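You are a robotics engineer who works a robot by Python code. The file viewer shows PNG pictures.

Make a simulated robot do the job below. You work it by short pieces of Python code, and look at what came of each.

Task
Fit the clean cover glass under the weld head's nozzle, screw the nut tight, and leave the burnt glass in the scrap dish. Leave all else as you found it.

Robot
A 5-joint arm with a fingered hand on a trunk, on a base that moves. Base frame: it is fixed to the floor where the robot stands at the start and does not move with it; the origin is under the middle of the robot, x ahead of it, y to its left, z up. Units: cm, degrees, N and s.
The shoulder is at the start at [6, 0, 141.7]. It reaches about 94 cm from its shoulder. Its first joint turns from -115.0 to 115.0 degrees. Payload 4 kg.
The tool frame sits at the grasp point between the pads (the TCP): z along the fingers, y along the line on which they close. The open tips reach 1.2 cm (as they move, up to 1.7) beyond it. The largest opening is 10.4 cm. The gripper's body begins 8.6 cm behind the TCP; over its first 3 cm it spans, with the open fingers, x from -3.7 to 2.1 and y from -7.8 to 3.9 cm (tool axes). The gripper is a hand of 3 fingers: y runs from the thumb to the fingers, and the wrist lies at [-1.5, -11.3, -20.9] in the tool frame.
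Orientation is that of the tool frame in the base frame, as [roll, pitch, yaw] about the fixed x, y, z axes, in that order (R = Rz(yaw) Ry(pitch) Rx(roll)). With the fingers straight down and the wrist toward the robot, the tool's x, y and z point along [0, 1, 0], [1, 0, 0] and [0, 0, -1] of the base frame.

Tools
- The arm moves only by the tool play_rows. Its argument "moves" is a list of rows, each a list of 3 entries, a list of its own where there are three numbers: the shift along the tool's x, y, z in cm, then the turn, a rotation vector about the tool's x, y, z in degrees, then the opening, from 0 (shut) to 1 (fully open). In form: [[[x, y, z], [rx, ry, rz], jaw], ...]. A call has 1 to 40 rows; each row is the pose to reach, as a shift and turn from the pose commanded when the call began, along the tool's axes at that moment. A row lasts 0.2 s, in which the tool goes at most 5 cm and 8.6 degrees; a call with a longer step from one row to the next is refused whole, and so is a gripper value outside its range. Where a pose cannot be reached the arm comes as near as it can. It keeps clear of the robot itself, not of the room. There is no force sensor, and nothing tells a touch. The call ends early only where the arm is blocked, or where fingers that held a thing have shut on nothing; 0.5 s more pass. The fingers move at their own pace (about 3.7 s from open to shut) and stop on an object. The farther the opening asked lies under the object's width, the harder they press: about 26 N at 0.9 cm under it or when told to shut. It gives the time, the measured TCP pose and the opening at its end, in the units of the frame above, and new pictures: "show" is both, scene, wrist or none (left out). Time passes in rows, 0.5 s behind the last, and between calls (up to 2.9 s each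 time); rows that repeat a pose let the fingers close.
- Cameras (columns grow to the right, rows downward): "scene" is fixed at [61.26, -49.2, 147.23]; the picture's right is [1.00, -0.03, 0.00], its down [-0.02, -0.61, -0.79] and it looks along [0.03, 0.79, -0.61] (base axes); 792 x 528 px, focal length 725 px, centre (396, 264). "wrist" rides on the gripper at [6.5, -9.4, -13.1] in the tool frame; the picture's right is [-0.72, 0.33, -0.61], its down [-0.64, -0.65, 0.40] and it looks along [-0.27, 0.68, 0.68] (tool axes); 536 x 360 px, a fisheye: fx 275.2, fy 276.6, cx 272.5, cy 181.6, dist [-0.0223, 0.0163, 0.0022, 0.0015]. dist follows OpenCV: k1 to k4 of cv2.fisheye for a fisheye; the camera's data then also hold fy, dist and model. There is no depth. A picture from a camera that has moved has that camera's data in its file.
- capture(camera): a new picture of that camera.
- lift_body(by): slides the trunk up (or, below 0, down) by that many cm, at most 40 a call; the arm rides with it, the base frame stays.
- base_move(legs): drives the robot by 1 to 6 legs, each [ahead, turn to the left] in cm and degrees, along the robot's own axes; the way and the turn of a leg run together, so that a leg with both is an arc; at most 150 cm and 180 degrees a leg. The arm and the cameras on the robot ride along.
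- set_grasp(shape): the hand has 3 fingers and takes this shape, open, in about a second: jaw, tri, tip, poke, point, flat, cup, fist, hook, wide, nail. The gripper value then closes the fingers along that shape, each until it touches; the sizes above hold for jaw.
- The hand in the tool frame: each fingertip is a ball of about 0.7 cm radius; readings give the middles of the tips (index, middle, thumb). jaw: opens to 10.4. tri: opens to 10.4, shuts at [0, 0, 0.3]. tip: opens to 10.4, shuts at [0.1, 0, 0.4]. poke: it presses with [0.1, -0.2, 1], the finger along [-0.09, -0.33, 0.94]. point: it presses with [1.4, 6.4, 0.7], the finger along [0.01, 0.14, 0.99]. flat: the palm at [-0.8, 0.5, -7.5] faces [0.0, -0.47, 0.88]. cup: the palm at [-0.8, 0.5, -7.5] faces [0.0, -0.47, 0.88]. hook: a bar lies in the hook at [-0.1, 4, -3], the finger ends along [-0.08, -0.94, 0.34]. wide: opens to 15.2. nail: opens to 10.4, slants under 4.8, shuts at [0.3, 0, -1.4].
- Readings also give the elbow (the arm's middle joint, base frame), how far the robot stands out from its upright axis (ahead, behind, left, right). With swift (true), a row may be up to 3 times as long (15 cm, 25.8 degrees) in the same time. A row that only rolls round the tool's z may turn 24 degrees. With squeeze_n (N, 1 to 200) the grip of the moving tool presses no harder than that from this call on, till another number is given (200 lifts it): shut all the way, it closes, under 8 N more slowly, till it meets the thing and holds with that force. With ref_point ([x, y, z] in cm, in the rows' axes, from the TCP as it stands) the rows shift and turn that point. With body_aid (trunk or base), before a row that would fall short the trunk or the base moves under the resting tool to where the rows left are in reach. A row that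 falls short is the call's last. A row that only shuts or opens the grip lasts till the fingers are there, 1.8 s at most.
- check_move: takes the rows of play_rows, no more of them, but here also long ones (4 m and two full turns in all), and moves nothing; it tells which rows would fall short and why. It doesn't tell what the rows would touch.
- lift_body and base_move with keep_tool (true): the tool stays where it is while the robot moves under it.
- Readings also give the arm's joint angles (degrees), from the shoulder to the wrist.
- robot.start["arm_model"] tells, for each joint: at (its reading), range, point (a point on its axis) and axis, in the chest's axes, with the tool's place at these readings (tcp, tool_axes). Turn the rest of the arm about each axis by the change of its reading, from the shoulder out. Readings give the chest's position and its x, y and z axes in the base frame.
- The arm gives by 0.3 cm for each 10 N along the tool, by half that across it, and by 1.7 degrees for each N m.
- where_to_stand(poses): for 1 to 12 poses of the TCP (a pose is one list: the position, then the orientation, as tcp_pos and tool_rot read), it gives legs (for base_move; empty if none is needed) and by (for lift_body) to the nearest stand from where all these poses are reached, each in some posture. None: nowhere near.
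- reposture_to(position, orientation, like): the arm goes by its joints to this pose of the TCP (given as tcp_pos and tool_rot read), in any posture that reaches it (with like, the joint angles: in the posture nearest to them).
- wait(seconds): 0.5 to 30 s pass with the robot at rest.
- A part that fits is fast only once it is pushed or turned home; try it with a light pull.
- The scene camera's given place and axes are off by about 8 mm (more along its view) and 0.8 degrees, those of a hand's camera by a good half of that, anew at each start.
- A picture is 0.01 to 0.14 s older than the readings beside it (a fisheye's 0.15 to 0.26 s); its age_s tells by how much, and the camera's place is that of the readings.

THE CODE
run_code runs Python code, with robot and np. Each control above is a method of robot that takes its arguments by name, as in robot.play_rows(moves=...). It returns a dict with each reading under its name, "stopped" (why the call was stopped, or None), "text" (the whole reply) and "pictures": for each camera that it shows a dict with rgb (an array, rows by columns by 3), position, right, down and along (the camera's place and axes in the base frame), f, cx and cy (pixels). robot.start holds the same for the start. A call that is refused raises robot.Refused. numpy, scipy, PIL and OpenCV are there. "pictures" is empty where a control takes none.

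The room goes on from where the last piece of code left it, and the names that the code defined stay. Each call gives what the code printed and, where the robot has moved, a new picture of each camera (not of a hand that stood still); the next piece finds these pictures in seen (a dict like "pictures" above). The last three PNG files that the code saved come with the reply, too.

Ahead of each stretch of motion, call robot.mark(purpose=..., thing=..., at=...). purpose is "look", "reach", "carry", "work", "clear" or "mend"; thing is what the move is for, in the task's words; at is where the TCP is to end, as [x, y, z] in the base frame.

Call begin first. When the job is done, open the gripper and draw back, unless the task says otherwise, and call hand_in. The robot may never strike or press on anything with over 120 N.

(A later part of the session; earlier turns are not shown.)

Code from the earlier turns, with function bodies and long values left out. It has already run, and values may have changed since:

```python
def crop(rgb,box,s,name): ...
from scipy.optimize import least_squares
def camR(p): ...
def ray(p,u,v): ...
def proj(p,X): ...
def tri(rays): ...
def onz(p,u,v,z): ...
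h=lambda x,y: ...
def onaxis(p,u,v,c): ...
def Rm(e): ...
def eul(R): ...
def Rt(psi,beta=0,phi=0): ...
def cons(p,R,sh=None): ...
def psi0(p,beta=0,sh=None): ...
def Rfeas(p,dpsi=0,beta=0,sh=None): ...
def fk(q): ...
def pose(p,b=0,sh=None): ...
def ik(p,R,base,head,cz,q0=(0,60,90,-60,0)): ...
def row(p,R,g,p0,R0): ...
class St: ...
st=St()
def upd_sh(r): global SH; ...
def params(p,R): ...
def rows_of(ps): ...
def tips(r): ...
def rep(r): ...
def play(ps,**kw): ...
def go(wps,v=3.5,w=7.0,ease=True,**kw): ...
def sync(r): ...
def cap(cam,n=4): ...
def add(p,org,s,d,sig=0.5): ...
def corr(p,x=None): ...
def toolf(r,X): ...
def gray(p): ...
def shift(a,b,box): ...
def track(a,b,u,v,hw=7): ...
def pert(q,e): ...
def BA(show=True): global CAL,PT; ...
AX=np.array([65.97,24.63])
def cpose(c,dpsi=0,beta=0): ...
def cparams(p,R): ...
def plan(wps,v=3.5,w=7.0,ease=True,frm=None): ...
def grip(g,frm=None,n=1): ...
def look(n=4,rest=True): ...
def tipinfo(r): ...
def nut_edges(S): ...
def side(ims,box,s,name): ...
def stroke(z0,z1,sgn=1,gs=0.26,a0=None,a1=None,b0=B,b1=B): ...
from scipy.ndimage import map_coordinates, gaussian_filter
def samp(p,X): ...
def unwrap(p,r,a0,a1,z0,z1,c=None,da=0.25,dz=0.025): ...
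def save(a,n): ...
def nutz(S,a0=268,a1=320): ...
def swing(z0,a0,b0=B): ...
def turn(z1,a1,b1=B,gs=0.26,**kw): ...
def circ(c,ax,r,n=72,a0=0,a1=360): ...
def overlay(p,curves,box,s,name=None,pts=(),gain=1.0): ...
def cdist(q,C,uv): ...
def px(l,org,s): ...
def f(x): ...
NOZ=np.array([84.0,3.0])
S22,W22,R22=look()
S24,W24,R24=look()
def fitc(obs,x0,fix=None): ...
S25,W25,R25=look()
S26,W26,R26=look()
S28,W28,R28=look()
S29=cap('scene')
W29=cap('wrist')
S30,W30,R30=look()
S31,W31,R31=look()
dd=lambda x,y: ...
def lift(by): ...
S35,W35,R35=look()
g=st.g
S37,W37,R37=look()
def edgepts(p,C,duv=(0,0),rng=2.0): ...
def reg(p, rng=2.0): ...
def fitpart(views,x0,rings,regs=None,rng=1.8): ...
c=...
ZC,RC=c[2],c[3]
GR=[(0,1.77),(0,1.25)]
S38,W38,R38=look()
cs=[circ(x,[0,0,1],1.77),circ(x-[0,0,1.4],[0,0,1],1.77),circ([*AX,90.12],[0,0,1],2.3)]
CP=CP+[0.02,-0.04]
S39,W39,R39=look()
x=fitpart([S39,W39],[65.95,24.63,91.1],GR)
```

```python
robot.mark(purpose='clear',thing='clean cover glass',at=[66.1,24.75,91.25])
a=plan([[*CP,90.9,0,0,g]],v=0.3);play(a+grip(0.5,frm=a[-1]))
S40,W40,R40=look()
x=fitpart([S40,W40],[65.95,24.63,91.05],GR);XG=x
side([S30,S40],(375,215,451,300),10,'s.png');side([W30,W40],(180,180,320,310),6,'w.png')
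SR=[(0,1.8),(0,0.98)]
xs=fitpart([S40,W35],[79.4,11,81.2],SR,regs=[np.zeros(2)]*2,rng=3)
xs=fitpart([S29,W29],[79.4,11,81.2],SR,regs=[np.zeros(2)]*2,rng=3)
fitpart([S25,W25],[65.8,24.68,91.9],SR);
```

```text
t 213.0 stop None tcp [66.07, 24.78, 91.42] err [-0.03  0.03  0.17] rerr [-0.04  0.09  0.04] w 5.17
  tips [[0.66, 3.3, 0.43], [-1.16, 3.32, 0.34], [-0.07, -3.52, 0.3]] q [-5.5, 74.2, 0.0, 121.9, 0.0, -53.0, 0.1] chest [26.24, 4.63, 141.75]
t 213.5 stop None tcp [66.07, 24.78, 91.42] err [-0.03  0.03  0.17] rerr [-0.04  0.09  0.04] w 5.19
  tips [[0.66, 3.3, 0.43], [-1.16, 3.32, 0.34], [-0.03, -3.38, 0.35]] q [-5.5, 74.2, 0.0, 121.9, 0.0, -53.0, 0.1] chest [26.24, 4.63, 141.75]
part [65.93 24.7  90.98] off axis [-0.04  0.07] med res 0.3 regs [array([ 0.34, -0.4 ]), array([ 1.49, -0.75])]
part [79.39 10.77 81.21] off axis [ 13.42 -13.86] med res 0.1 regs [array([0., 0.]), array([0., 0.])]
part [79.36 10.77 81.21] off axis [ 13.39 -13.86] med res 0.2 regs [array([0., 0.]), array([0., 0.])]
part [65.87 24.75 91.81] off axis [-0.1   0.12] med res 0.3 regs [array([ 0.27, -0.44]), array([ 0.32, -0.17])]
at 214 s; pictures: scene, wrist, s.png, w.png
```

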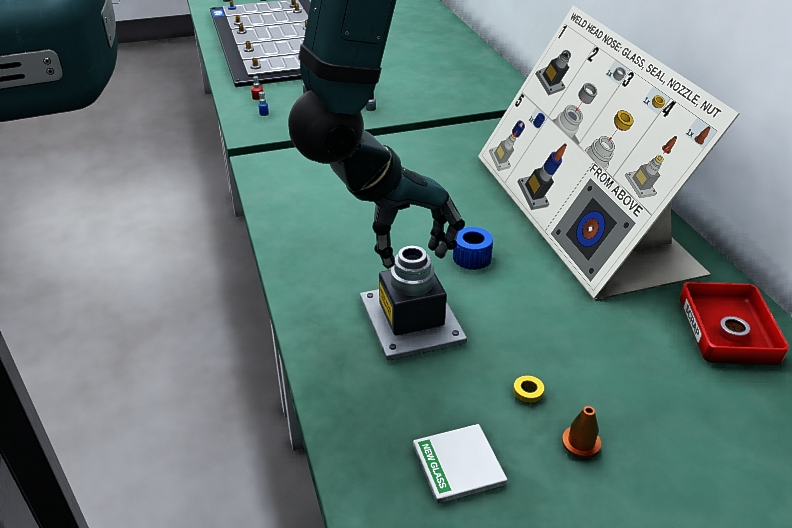

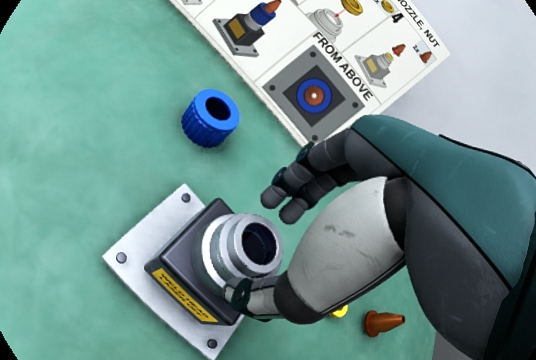

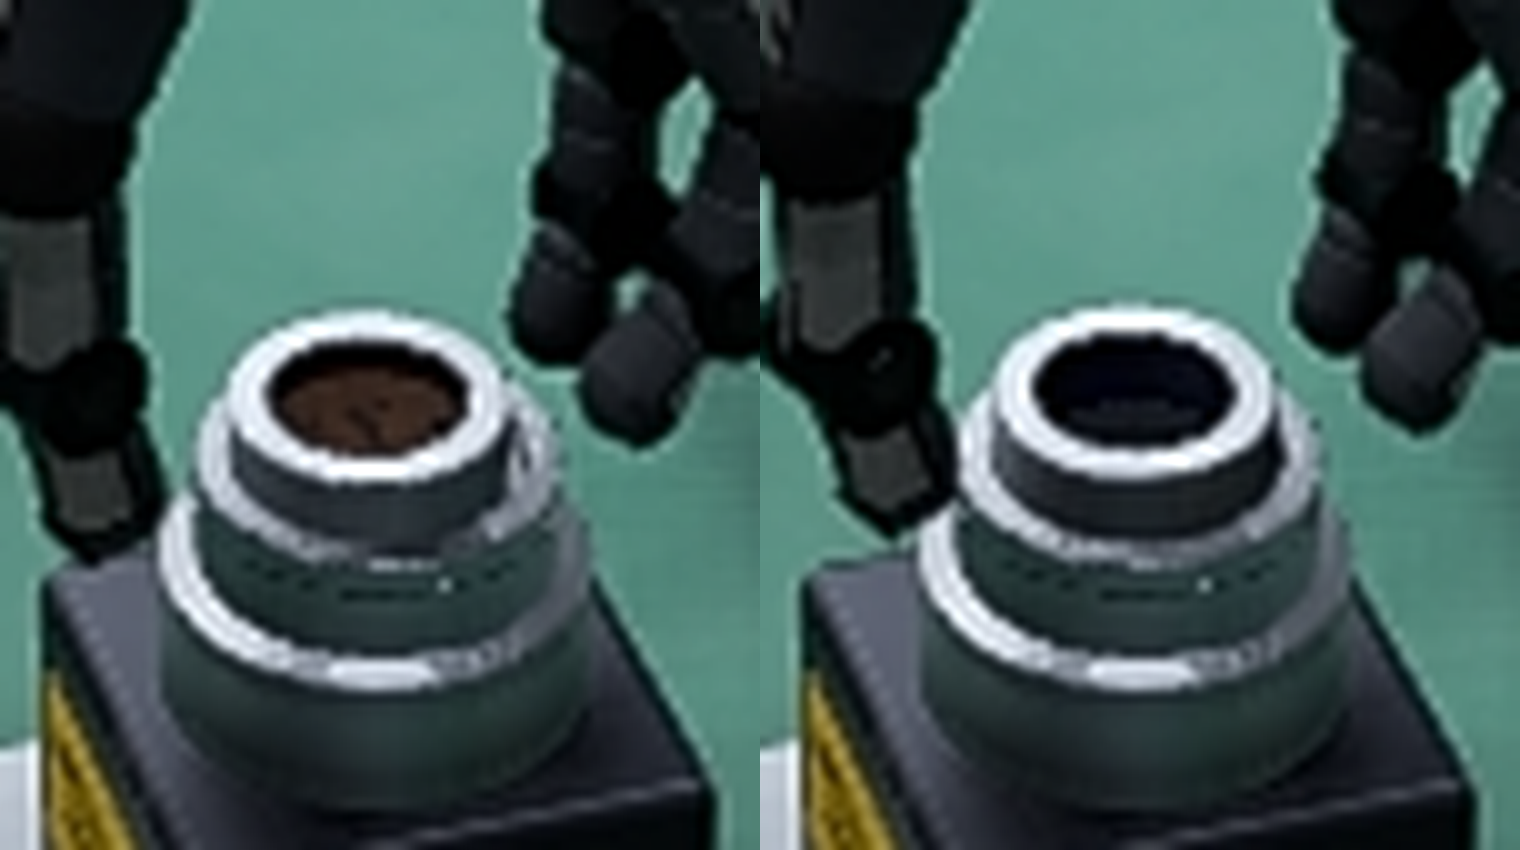

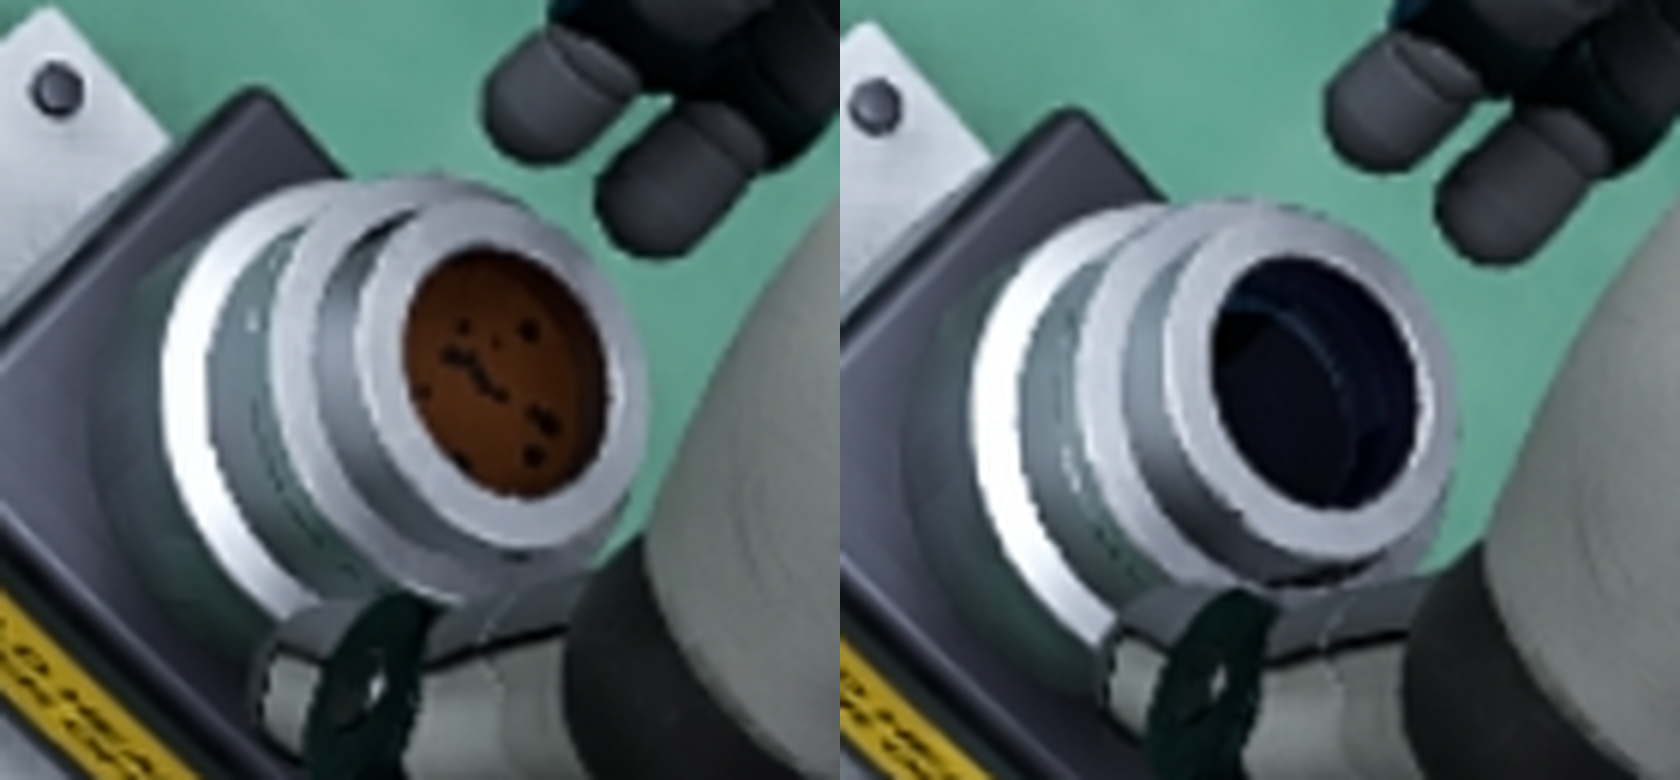

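```python
SP=np.array([79.5,10.92])
robot.mark(purpose='reach',thing='seal',at=[*SP,81.25])
go([[*CP,93.3,0,0,.5],[70,20.5,94.3,0,0,.5],[78,12.7,90,0,0,.5],[*SP,85,0,0,.5],[*SP,82.0,0,0,.5],[*SP,80.9,0,0,.5]],v=[1.8,3,3.5,3,2,0.6])
S41,W41,R41=look()
side([W25,W41],(180,180,320,310),6,'w.png');crop(S41['rgb'],(490,330,590,420),8,'s.png')
```

```text
t 216.6 stop None tcp [79.5, 11.04, 81.4] err [0.01 0.   0.15] rerr [ 0.09  0.11 -0.08] w 5.19
  tips [[0.66, 3.3, 0.43], [-1.16, 3.32, 0.34], [-0.03, -3.38, 0.35]] q [16.8, 90.3, 0.0, 91.6, 0.0, -38.8, 0.2] chest [26.17, 4.64, 141.76]
t 217.1 stop None tcp [79.5, 11.05, 81.41] err [0.01 0.01 0.16] rerr [ 0.09  0.11 -0.08] w 5.19
  tips [[0.66, 3.3, 0.43], [-1.16, 3.32, 0.34], [-0.03, -3.38, 0.35]] q [16.8, 90.3, 0.0, 91.6, 0.0, -38.8, 0.2] chest [26.16, 4.65, 141.76]
at 217 s; pictures: scene, wrist, w.png, s.png
```

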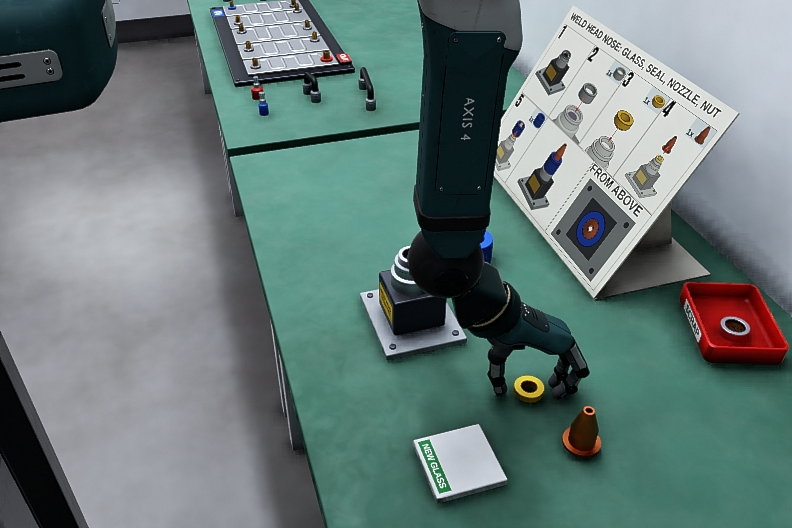

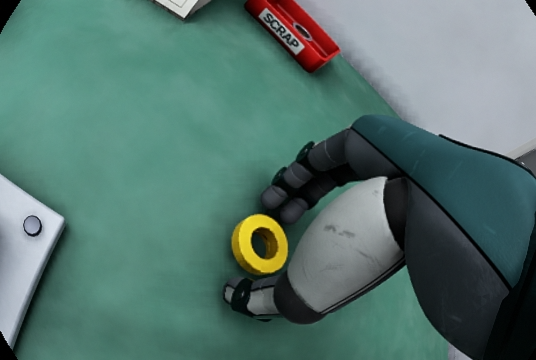

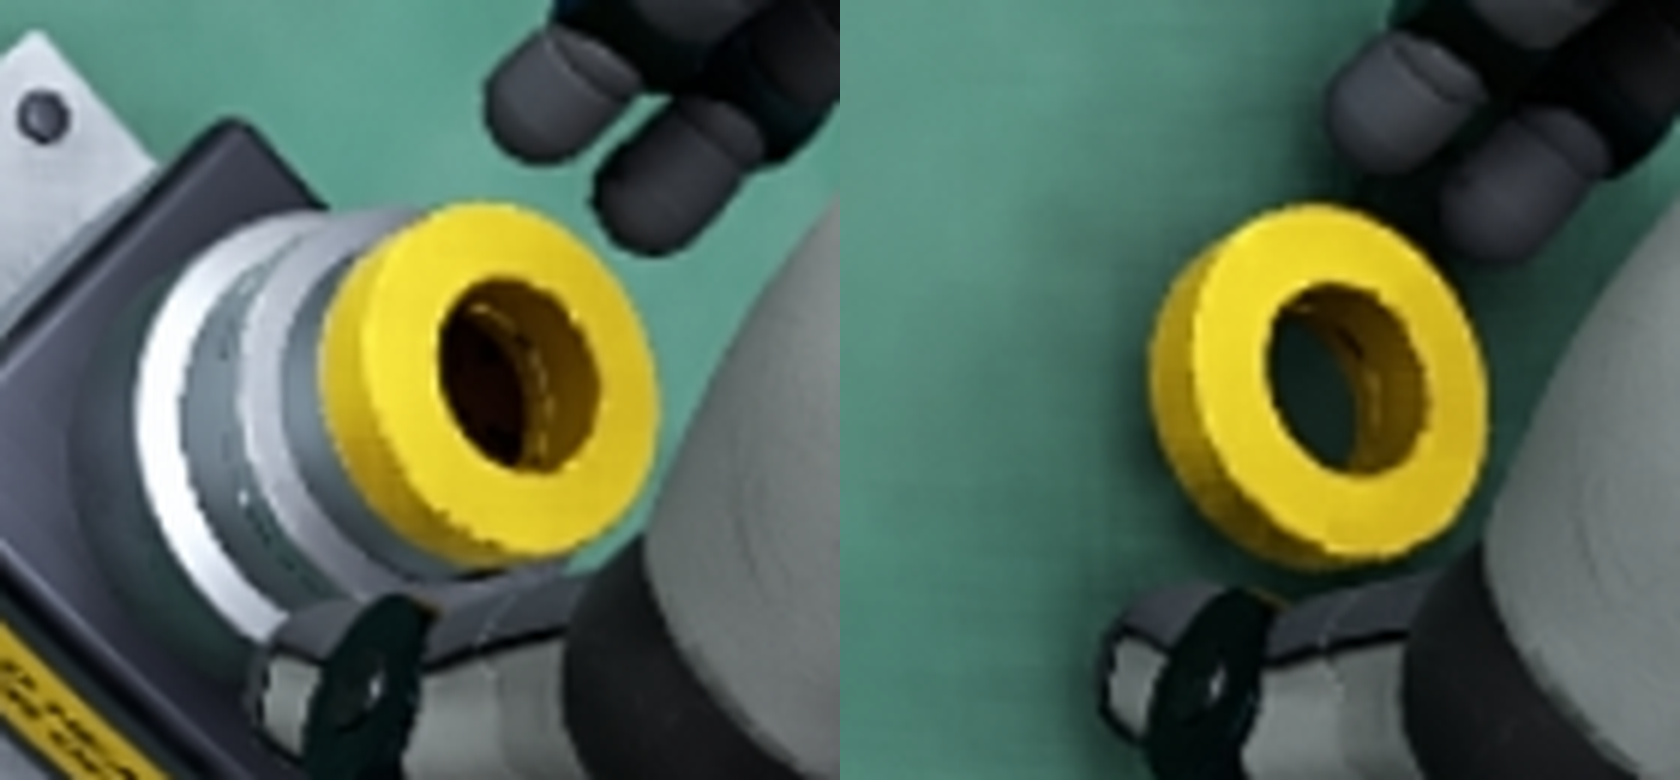

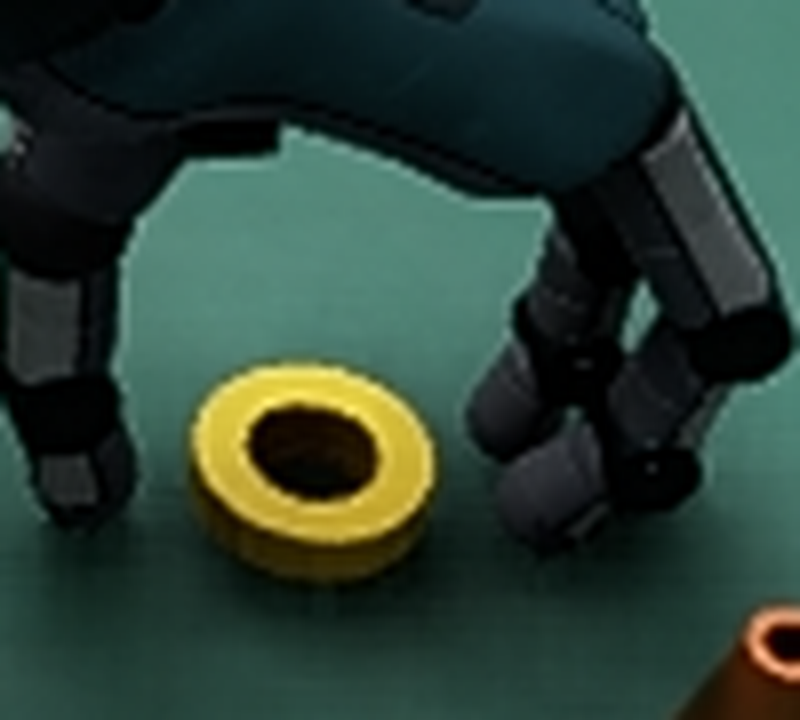

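```python
robot.mark(purpose='carry',thing='seal',at=[66.05,24.85,91.9])
a=plan([[*SP,80.83,0,0,.47]]);r=play(a+grip(0.14,frm=a[-1]),squeeze_n=6);g=st.g
CP=np.array([66.08,24.78])
if 2.4<r['gripper_width']<3.6:
    go([[*SP,84,0,0,g],[77,13.7,91.5,0,0,g],[69,21.7,94.7,0,0,g],[*CP,93.5,0,0,g],[*CP,92.25,0,0,g]],v=[1.5,3.5,3.5,2.5,0.7])
S42,W42,R42=look()
x=fitpart([S42,W42],[65.93,24.68,92.55],SR,rng=2.5)
cs=[circ(x,[0,0,1],1.8),circ(XG,[0,0,1],1.77)]
overlay(S42,cs,(375,215,451,300),10,'s.png');overlay(W42,cs,(180,180,320,310),7,'w.png');
```

```text
t 218.6 stop None tcp [79.46, 10.98, 81.27] err [-0.03 -0.06  0.09] rerr [ 0.09  0.11 -0.18] w 2.93
  tips [[0.56, 2.12, 0.35], [-1.11, 2.19, 0.38], [0.05, -2.37, 0.37]] q [16.7, 90.4, 0.0, 91.5, 0.0, -38.8, 0.2] chest [26.15, 4.65, 141.76]
t 221.7 stop None tcp [66.07, 24.84, 92.58] err [ 0.04 -0.05 -0.02] rerr [-0.09  0.18 -0.09] w 2.88
  tips [[0.56, 2.12, 0.35], [-1.11, 2.19, 0.38], [0.05, -2.37, 0.37]] q [-5.6, 71.8, 0.0, 123.8, 0.0, -52.3, 0.1] chest [26.17, 4.67, 141.76]
t 222.2 stop None tcp [66.08, 24.84, 92.59] err [ 0.05 -0.05 -0.01] rerr [-0.09  0.18 -0.09] w 2.88
  tips [[0.56, 2.12, 0.35], [-1.11, 2.19, 0.38], [0.05, -2.37, 0.37]] q [-5.6, 71.8, 0.0, 123.8, 0.0, -52.3, 0.1] chest [26.16, 4.66, 141.76]
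part [66.09 24.62 92.59] off axis [ 0.12 -0.01] med res 0.2 regs [array([ 0.22, -0.43]), array([-0.15, -2.08])]
at 222 s; pictures: scene, wrist, s.png, w.png
```

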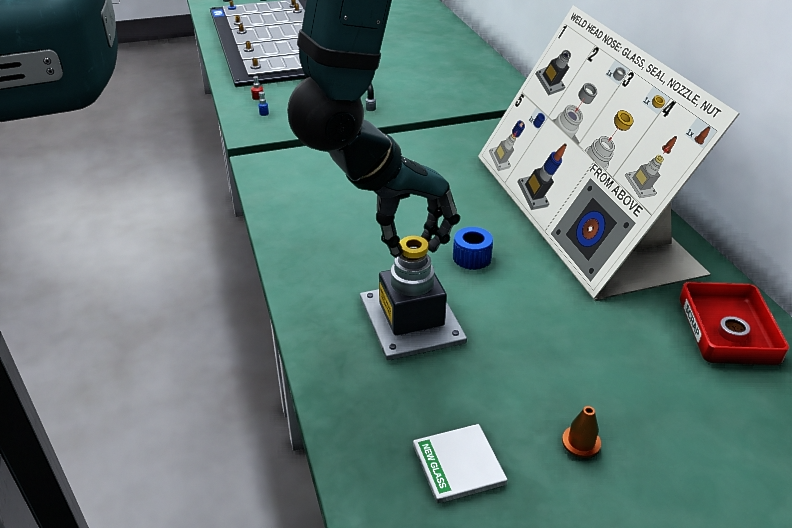

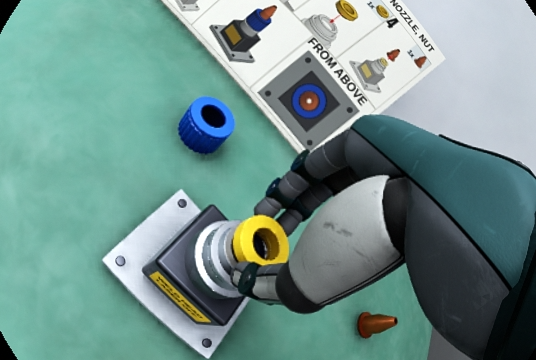

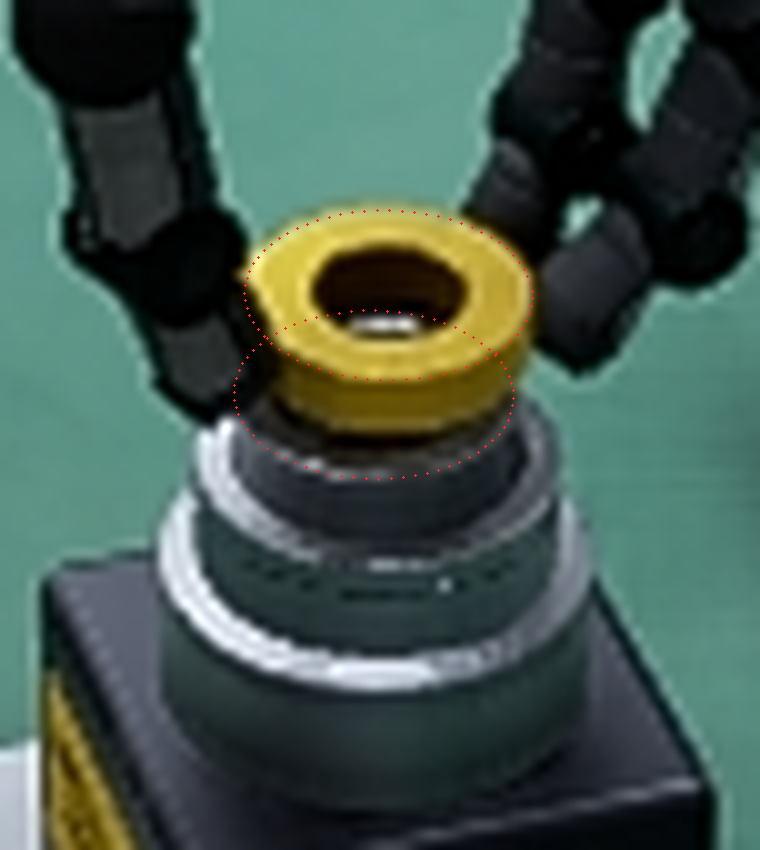

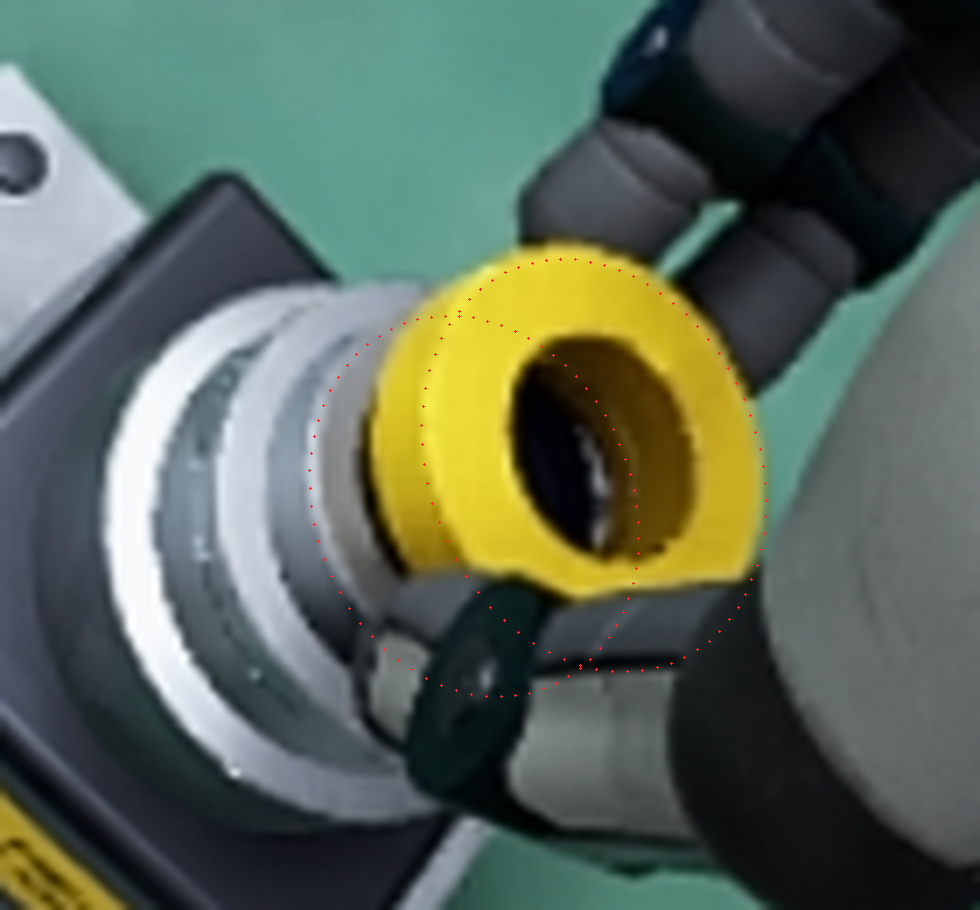

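```python
CP=CP+[-0.14,0.05]
go([[*CP,91.98,0,0,g]],v=0.25)
S43,W43,R43=look()
x=fitpart([S43,W43],[65.95,24.67,92.32],SR,rng=2.5);e=XG[:2]-x[:2];print(e)
if np.linalg.norm(e)<0.11:
    CP=CP+0.6*e
    go([[*CP,91.98-(x[2]-91.82)-0.08,0,0,g]],v=0.2)
    S43,W43,R43=look()
    x=fitpart([S43,W43],[65.95,24.67,91.87],SR,rng=2.5)
side([S26,S43],(375,215,451,300),10,'s.png');side([W26,W43],(180,180,320,310),6,'w.png')
```

```text
t 223.0 stop None tcp [65.85, 24.89, 92.27] err [-0.04 -0.05 -0.06] rerr [ 0.    0.22 -0.15] w 2.86
  tips [[0.56, 2.12, 0.35], [-1.07, 2.14, 0.34], [0.15, -2.34, 0.29]] q [-5.8, 72.4, 0.0, 123.6, 0.0, -52.7, 0.3] chest [26.16, 4.66, 141.76]
t 223.5 stop None tcp [65.83, 24.89, 92.27] err [-0.06 -0.05 -0.06] rerr [ 0.    0.22 -0.15] w 2.85
  tips [[0.56, 2.12, 0.35], [-1.07, 2.14, 0.34], [0.15, -2.34, 0.29]] q [-5.8, 72.4, 0.0, 123.6, 0.0, -52.7, 0.3] chest [26.16, 4.66, 141.76]
part [65.83 24.73 92.3 ] off axis [-0.14  0.1 ] med res 0.3 regs [array([ 0.21, -0.46]), array([ 0.18, -1.52])]
[ 0.1  -0.03]
t 224.8 stop None tcp [66.05, 25.02, 92.01] err [0.1  0.1  0.24] rerr [-0.09  0.18 -0.18] w 3.0
  tips [[0.56, 2.12, 0.35], [-1.07, 2.14, 0.34], [0.15, -2.34, 0.29]] q [-5.7, 73.0, 0.0, 122.9, 0.0, -52.6, 0.3] chest [26.13, 4.66, 141.85]
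t 225.3 stop None tcp [66.06, 25.06, 91.99] err [0.11 0.14 0.22] rerr [ 0.    0.22 -0.08] w 3.0
  tips [[0.56, 2.12, 0.35], [-1.07, 2.14, 0.34], [0.15, -2.34, 0.29]] q [-5.8, 73.0, 0.0, 122.9, 0.0, -52.6, 0.3] chest [26.14, 4.66, 141.85]
part [65.91 24.74 91.98] off axis [-0.06  0.11] med res 0.43 regs [array([ 0.27, -0.46]), array([1.57, 0.67])]
at 225 s; pictures: scene, wrist, s.png, w.png
```

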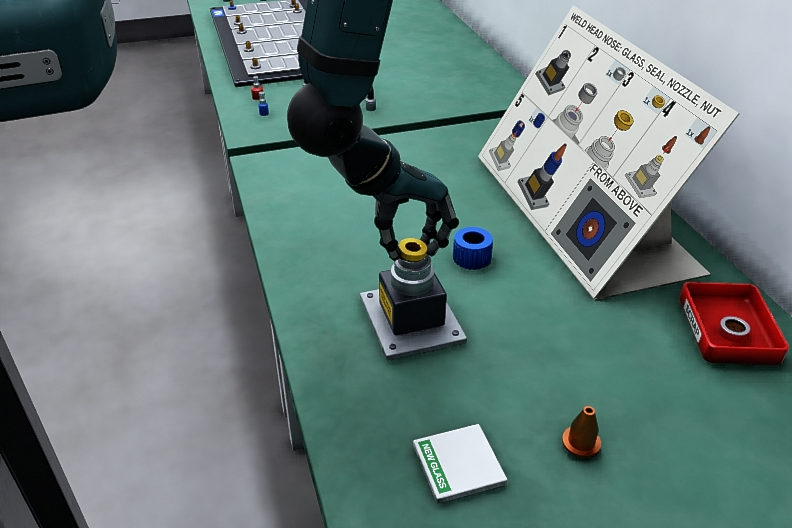

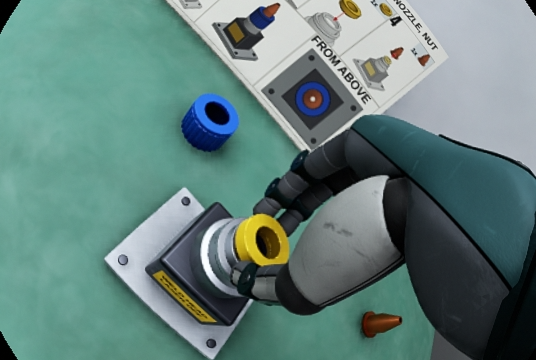

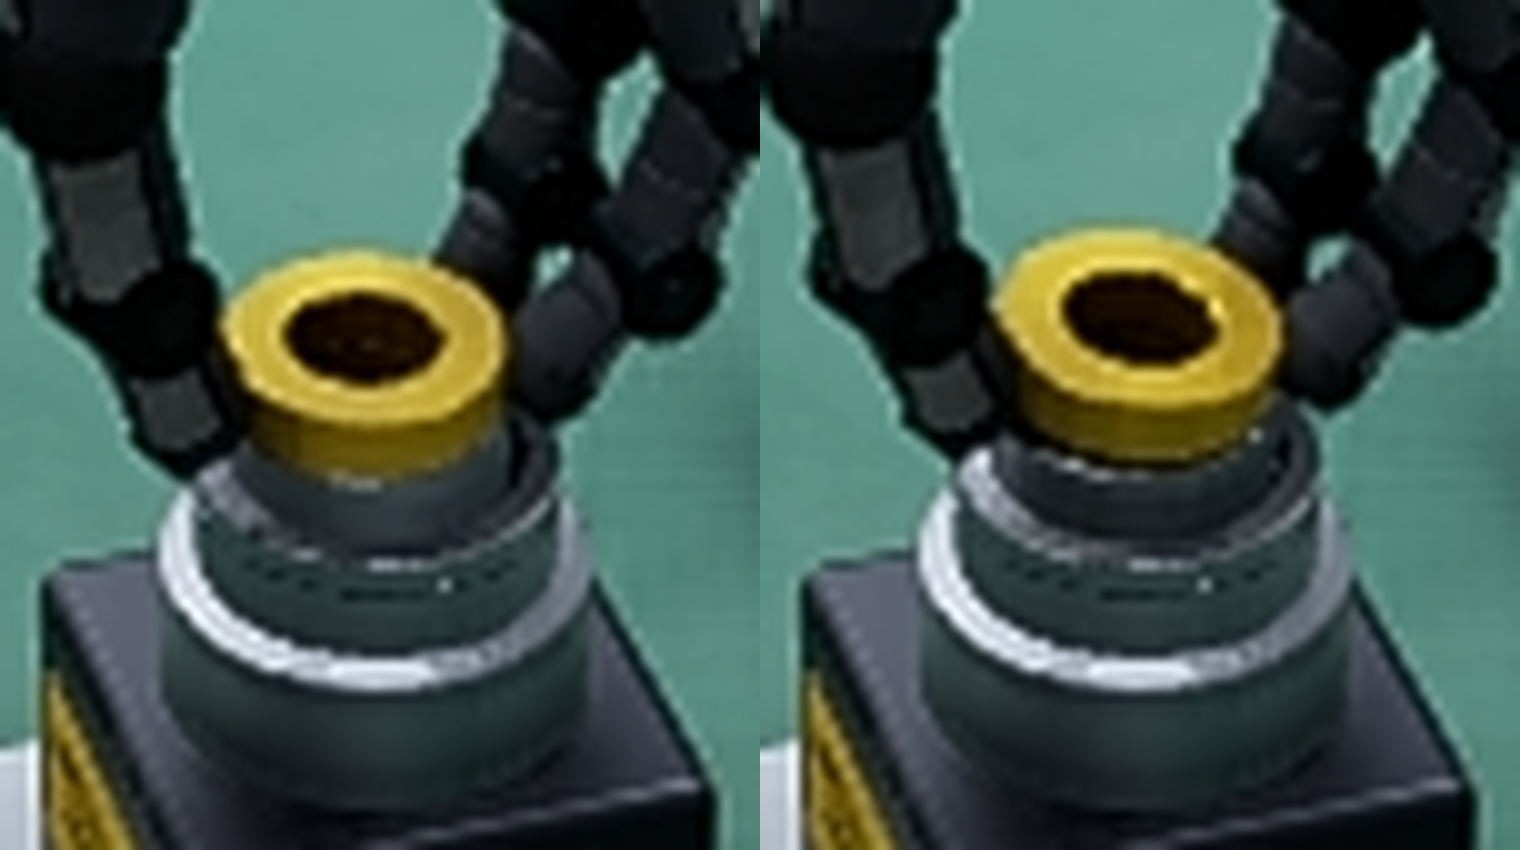

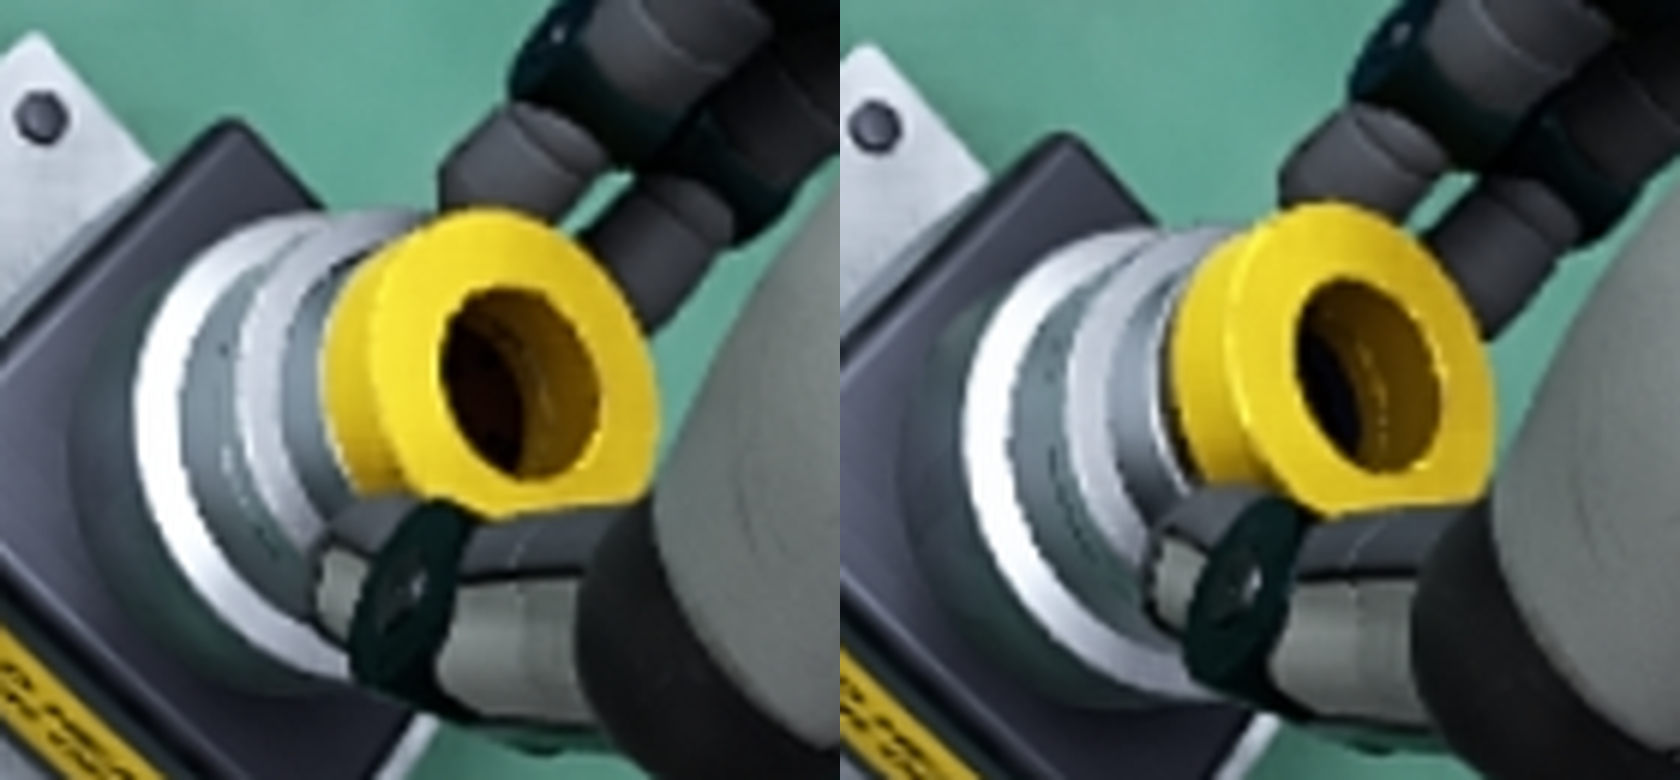

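```python
def fittilt(views,x0,rings,rng=2.5,regs=None):
    regs=[reg(p) for p in views] if regs is None else regs; x=np.array(x0,float); qs=[corr(p) for p in views]
    def C(x,dz,r):
        a=np.array([x[3],x[4],1]);a/=np.linalg.norm(a); return circ(x[:3]+dz*a,a,r,60)
    for it in range(6):
        E=[(q,d,dz,r,*edgepts(p,C(x,dz,r),d,rng if it<2 else 1.2)) for p,q,d in zip(views,qs,regs) for dz,r in rings]
        o=least_squares(lambda x:np.concatenate([((proj(q,C(x,dz,r))+d-e)*n).sum(1)[ok] for q,d,dz,r,e,n,ok in E]),x,loss='cauchy',f_scale=0.5); x=o.x
    print('part',x,'tilt',np.degrees(np.hypot(*x[3:])).round(1),'med',np.median(abs(o.fun)).round(2)); return x,C
x,C=fittilt([S43,W43],[65.95,24.7,92.0,.1,-.1],SR)
fittilt([S42,W42],[66.09,24.62,92.59,0,0],SR);fittilt([S40,W40],[*XG,0,0],GR)
cs=[C(x,0,1.8),C(x,0,.98),C(x,-.85,1.8),circ(XG,[0,0,1],1.77)]
overlay(S43,cs,(385,228,441,290),16,'s.png',gain=1.5);overlay(W43,cs,(210,200,300,285),11,'w.png');
```

```text
part [65.93 24.73 92.06  0.13 -0.03] tilt 7.5 med 0.2
part [66.08 24.62 92.6   0.01 -0.  ] tilt 0.6 med 0.2
part [65.94 24.7  90.98 -0.02 -0.02] tilt 1.4 med 0.3
at 225 s; pictures: s.png, w.png
```

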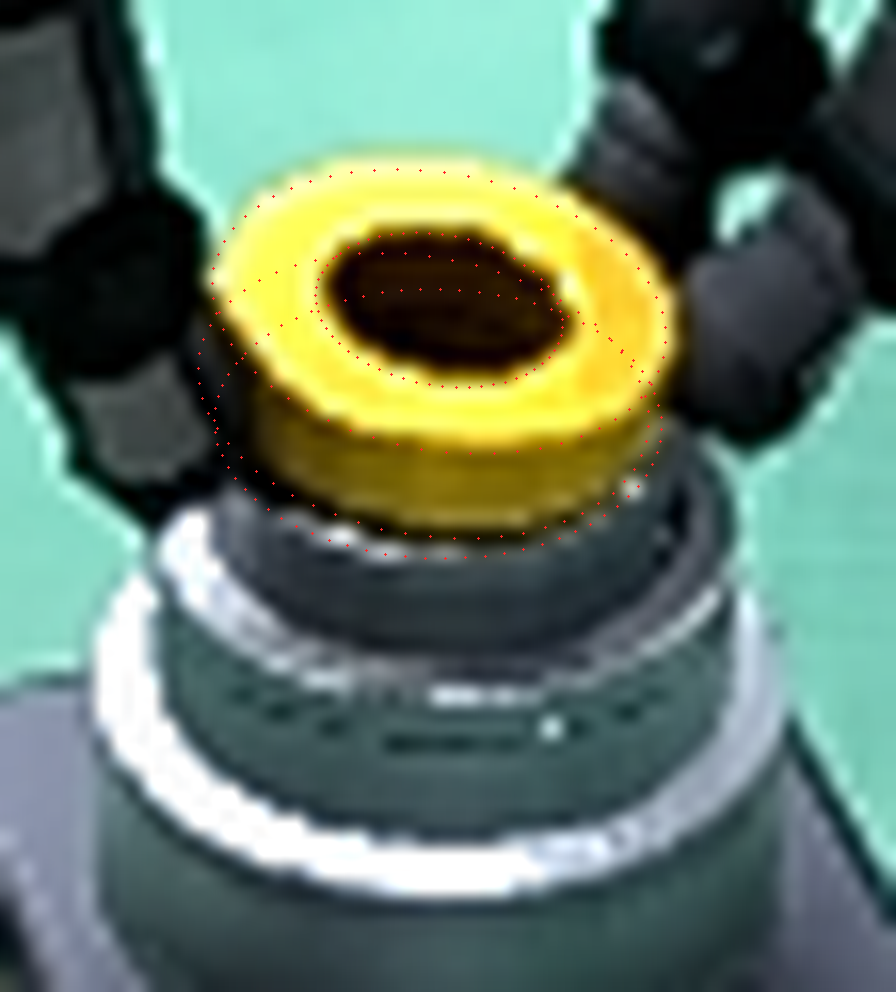

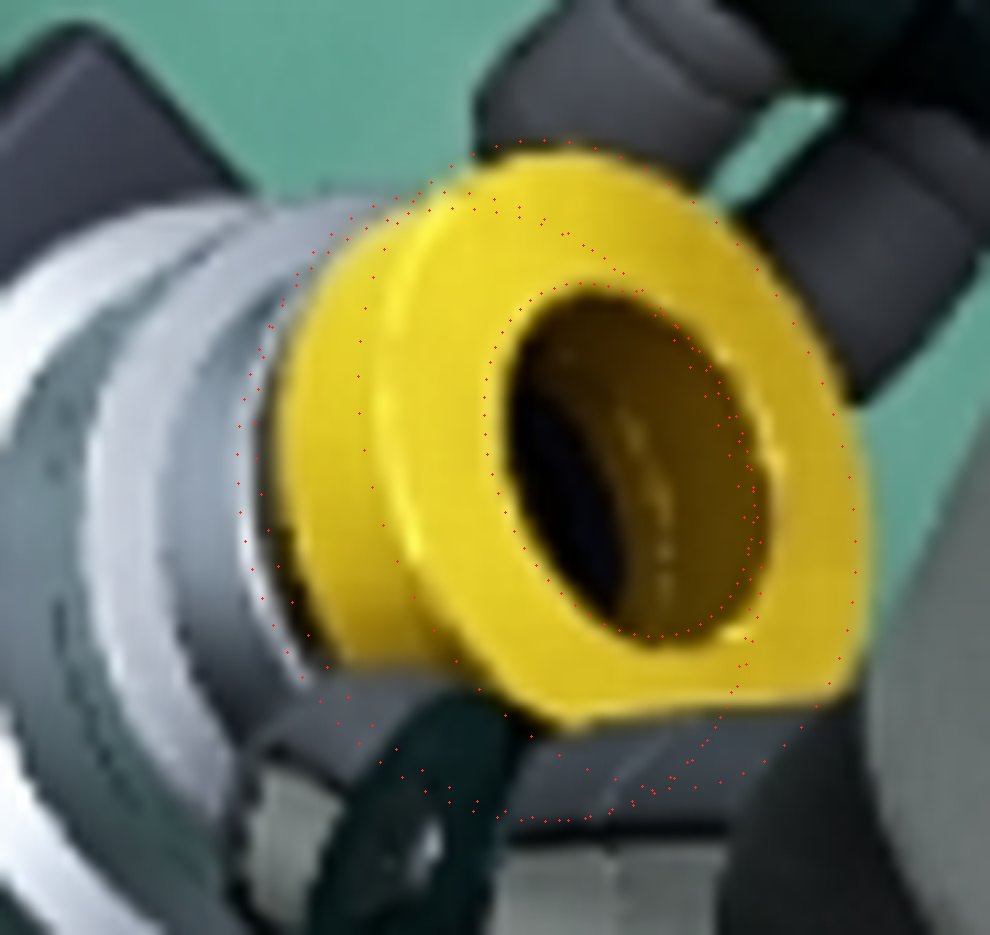

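```python
robot.mark(purpose='mend',thing='seal',at=[66.1,24.87,91.8])
CP=CP+[0.14,-0.06]
go([[CP[0]-0.04,CP[1]+0.02,91.66,0,0,g],[*CP,91.62,0,0,g],[*CP,91.35,0,0,g]],v=0.15)
S44,W44,R44=look()
x,C=fittilt([S44,W44],[66.0,24.68,91.9,.04,0],SR)
side([S26,S44],(375,215,451,300),10,'s.png');side([W26,W44],(180,180,320,310),6,'w.png')
```

```text
t 226.6 stop None tcp [66.09, 24.99, 91.78] err [0.   0.13 0.08] rerr [-0.04  0.09 -0.01] w 2.99
  tips [[0.56, 2.12, 0.35], [-1.11, 2.18, 0.4], [0.07, -2.44, 0.25]] q [-5.6, 73.3, 0.0, 122.5, 0.0, -52.7, 0.1] chest [26.17, 4.67, 141.85]
t 227.1 stop None tcp [66.09, 24.99, 91.79] err [0.   0.13 0.09] rerr [-0.04  0.09 -0.01] w 2.99
  tips [[0.56, 2.12, 0.35], [-1.11, 2.18, 0.4], [0.07, -2.44, 0.25]] q [-5.6, 73.3, 0.0, 122.5, 0.0, -52.8, 0.1] chest [26.16, 4.67, 141.85]
part [66.06 24.64 91.9   0.02  0.01] tilt 1.2 med 0.21
at 227 s; pictures: scene, wrist, s.png, w.png
```

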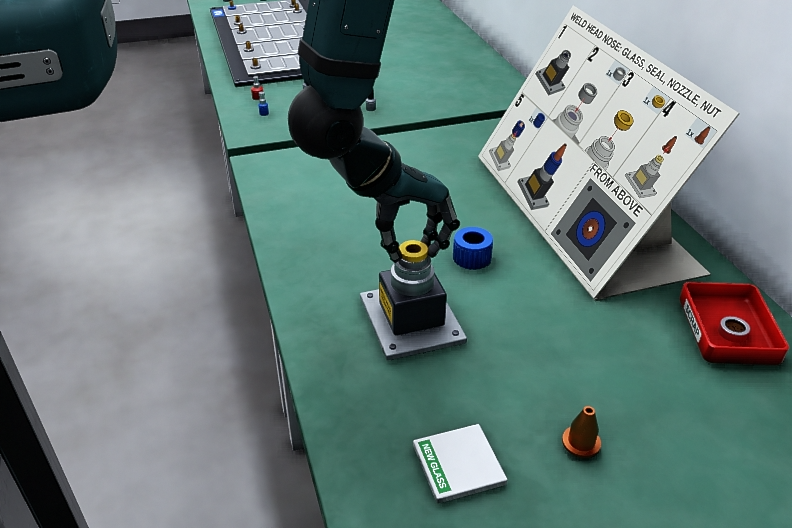

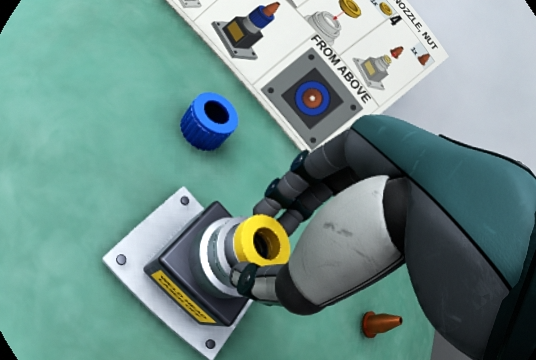

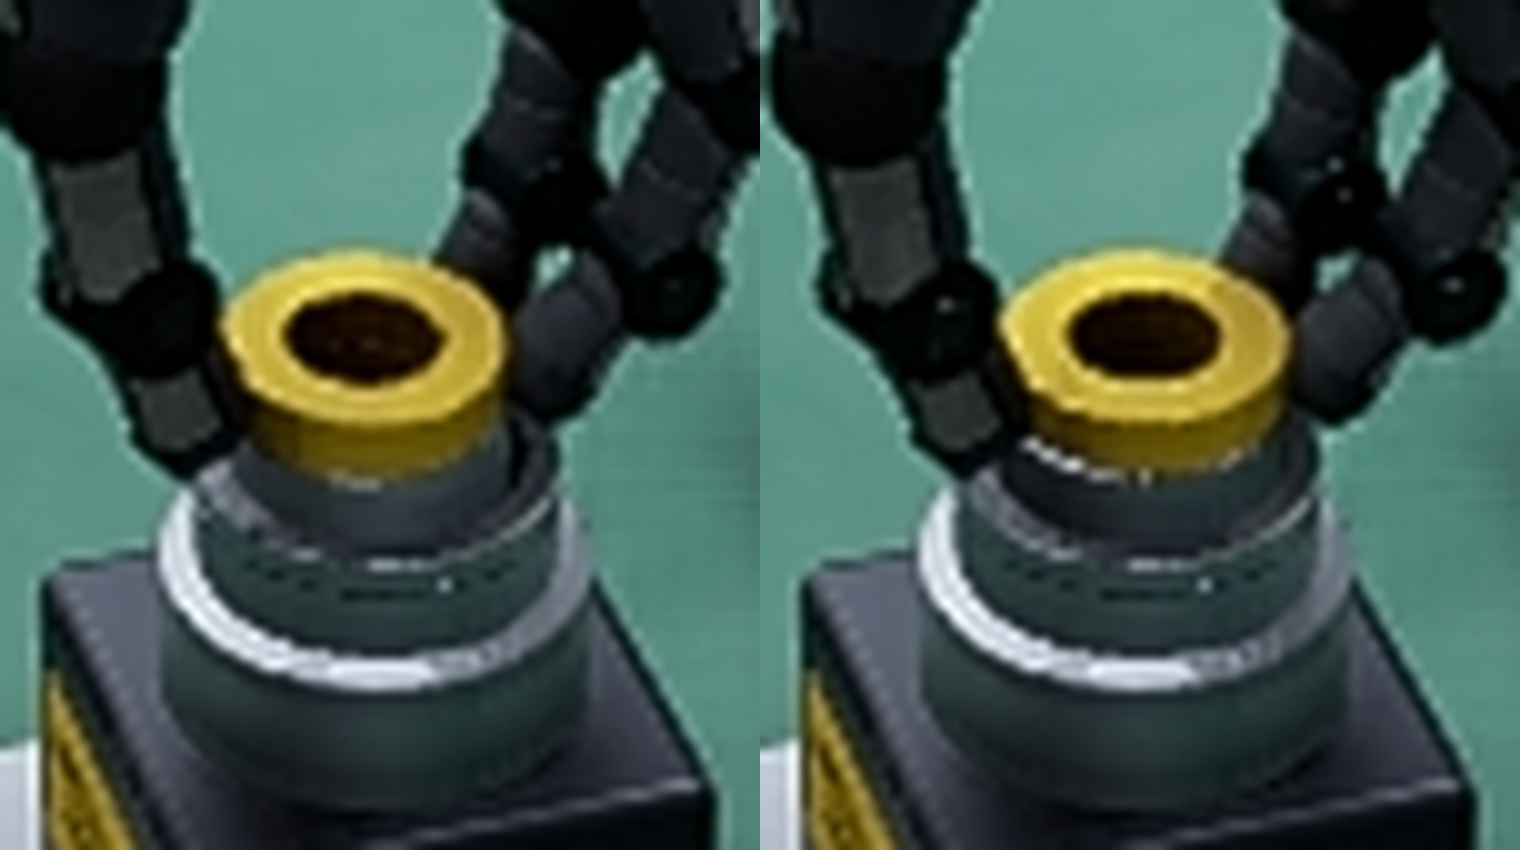

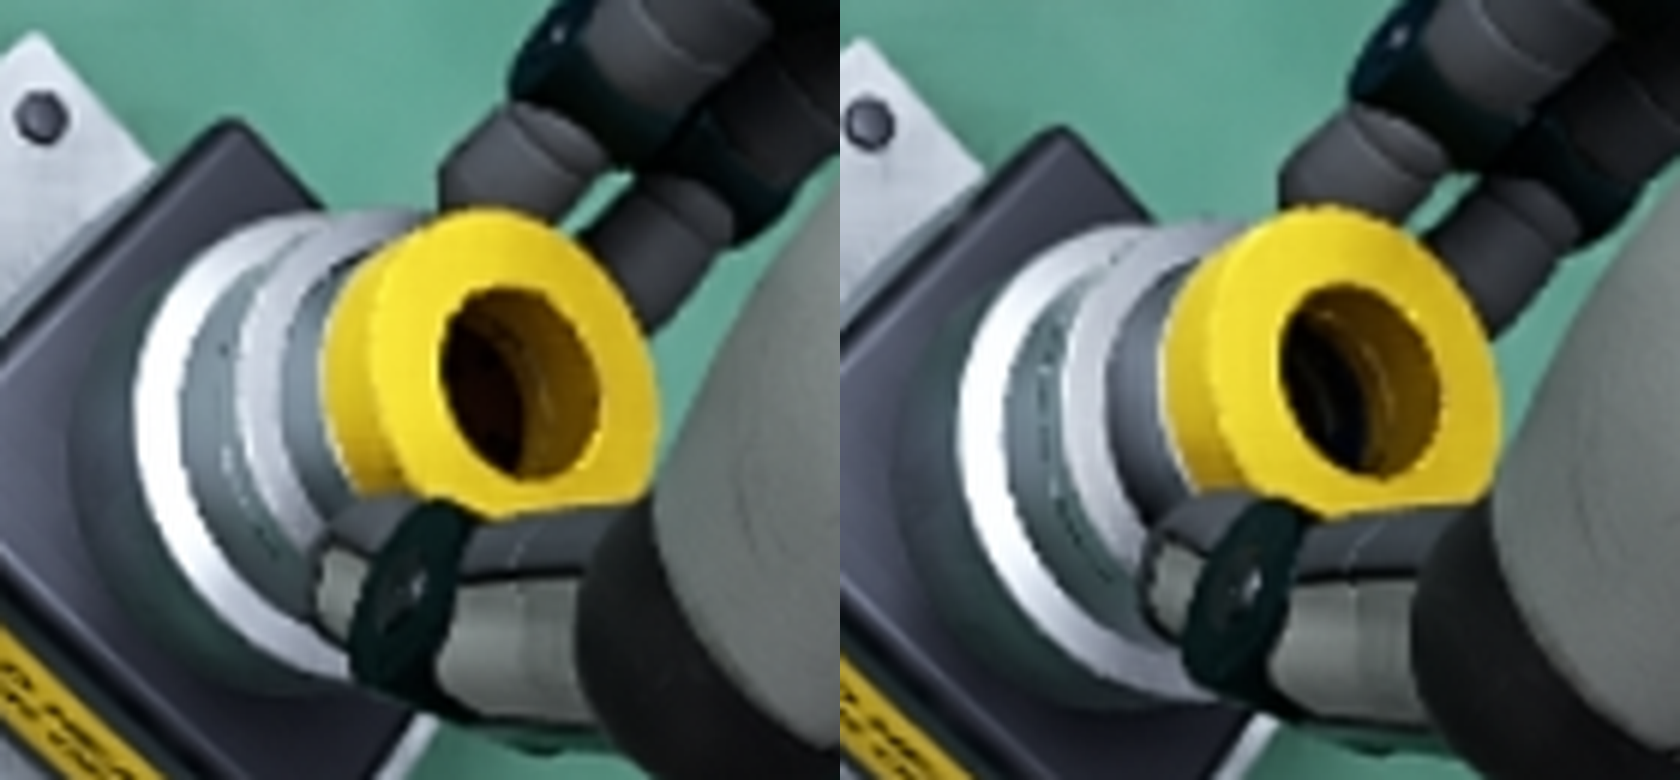

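```python
robot.mark(purpose='clear',thing='seal',at=[66.05,24.9,94])
play(grip(0.5));S45,W45,R45=look(rest=False)
XS,_=fittilt([S45,W45],[66.05,24.64,91.9,0,0],SR)
robot.mark(purpose='reach',thing='nozzle',at=[*NOZ,82.4])
NP=NOZ+[-0.05,0]
go([[*CP,94,0,0,.5],[70,20,95,0,0,.49],[81.5,6,91.5,0,0,.47],[*NP,88,0,0,.47],[*NP,82.0,0,0,.47]],v=[1.8,3,3.5,3,1.8])
S46,W46,R46=look()
side([W24,W46],(180,180,330,310),5,'w.png');side([S24,S46],(540,380,640,470),7,'s.png');side([S22,S46],(380,228,446,300),10,'s2.png')
```

```text
t 228.3 stop None tcp [66.11, 24.79, 91.82] err [ 0.02 -0.07  0.12] rerr [-0.09  0.18 -0.01] w 5.21
  tips [[0.67, 3.42, 0.35], [-1.08, 3.38, 0.43], [0.0, -3.34, 0.29]] q [-5.6, 73.4, 0.0, 122.4, 0.0, -52.7, 0.1] chest [26.18, 4.68, 141.85]
part [66.07 24.6  91.89 -0.   -0.  ] tilt 0.1 med 0.3
t 232.0 stop None tcp [83.91, 3.1, 82.31] err [-0.05 -0.02 -0.04] rerr [ 0.13  0.29 -0.1 ] w 5.0
  tips [[0.56, 3.12, 0.41], [-1.04, 3.21, 0.43], [-0.01, -3.32, 0.24]] q [25.7, 89.5, 0.0, 85.2, 0.0, -31.3, 0.1] chest [26.18, 4.56, 141.63]
t 232.5 stop None tcp [83.83, 3.14, 82.36] err [-0.13  0.02  0.01] rerr [ 0.03  0.3  -0.1 ] w 5.0
  tips [[0.56, 3.12, 0.41], [-1.04, 3.21, 0.43], [-0.01, -3.32, 0.24]] q [25.7, 89.5, 0.0, 85.3, 0.0, -31.4, 0.1] chest [26.18, 4.56, 141.63]
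at 232 s; pictures: scene, wrist, w.png, s.png, s2.png
```

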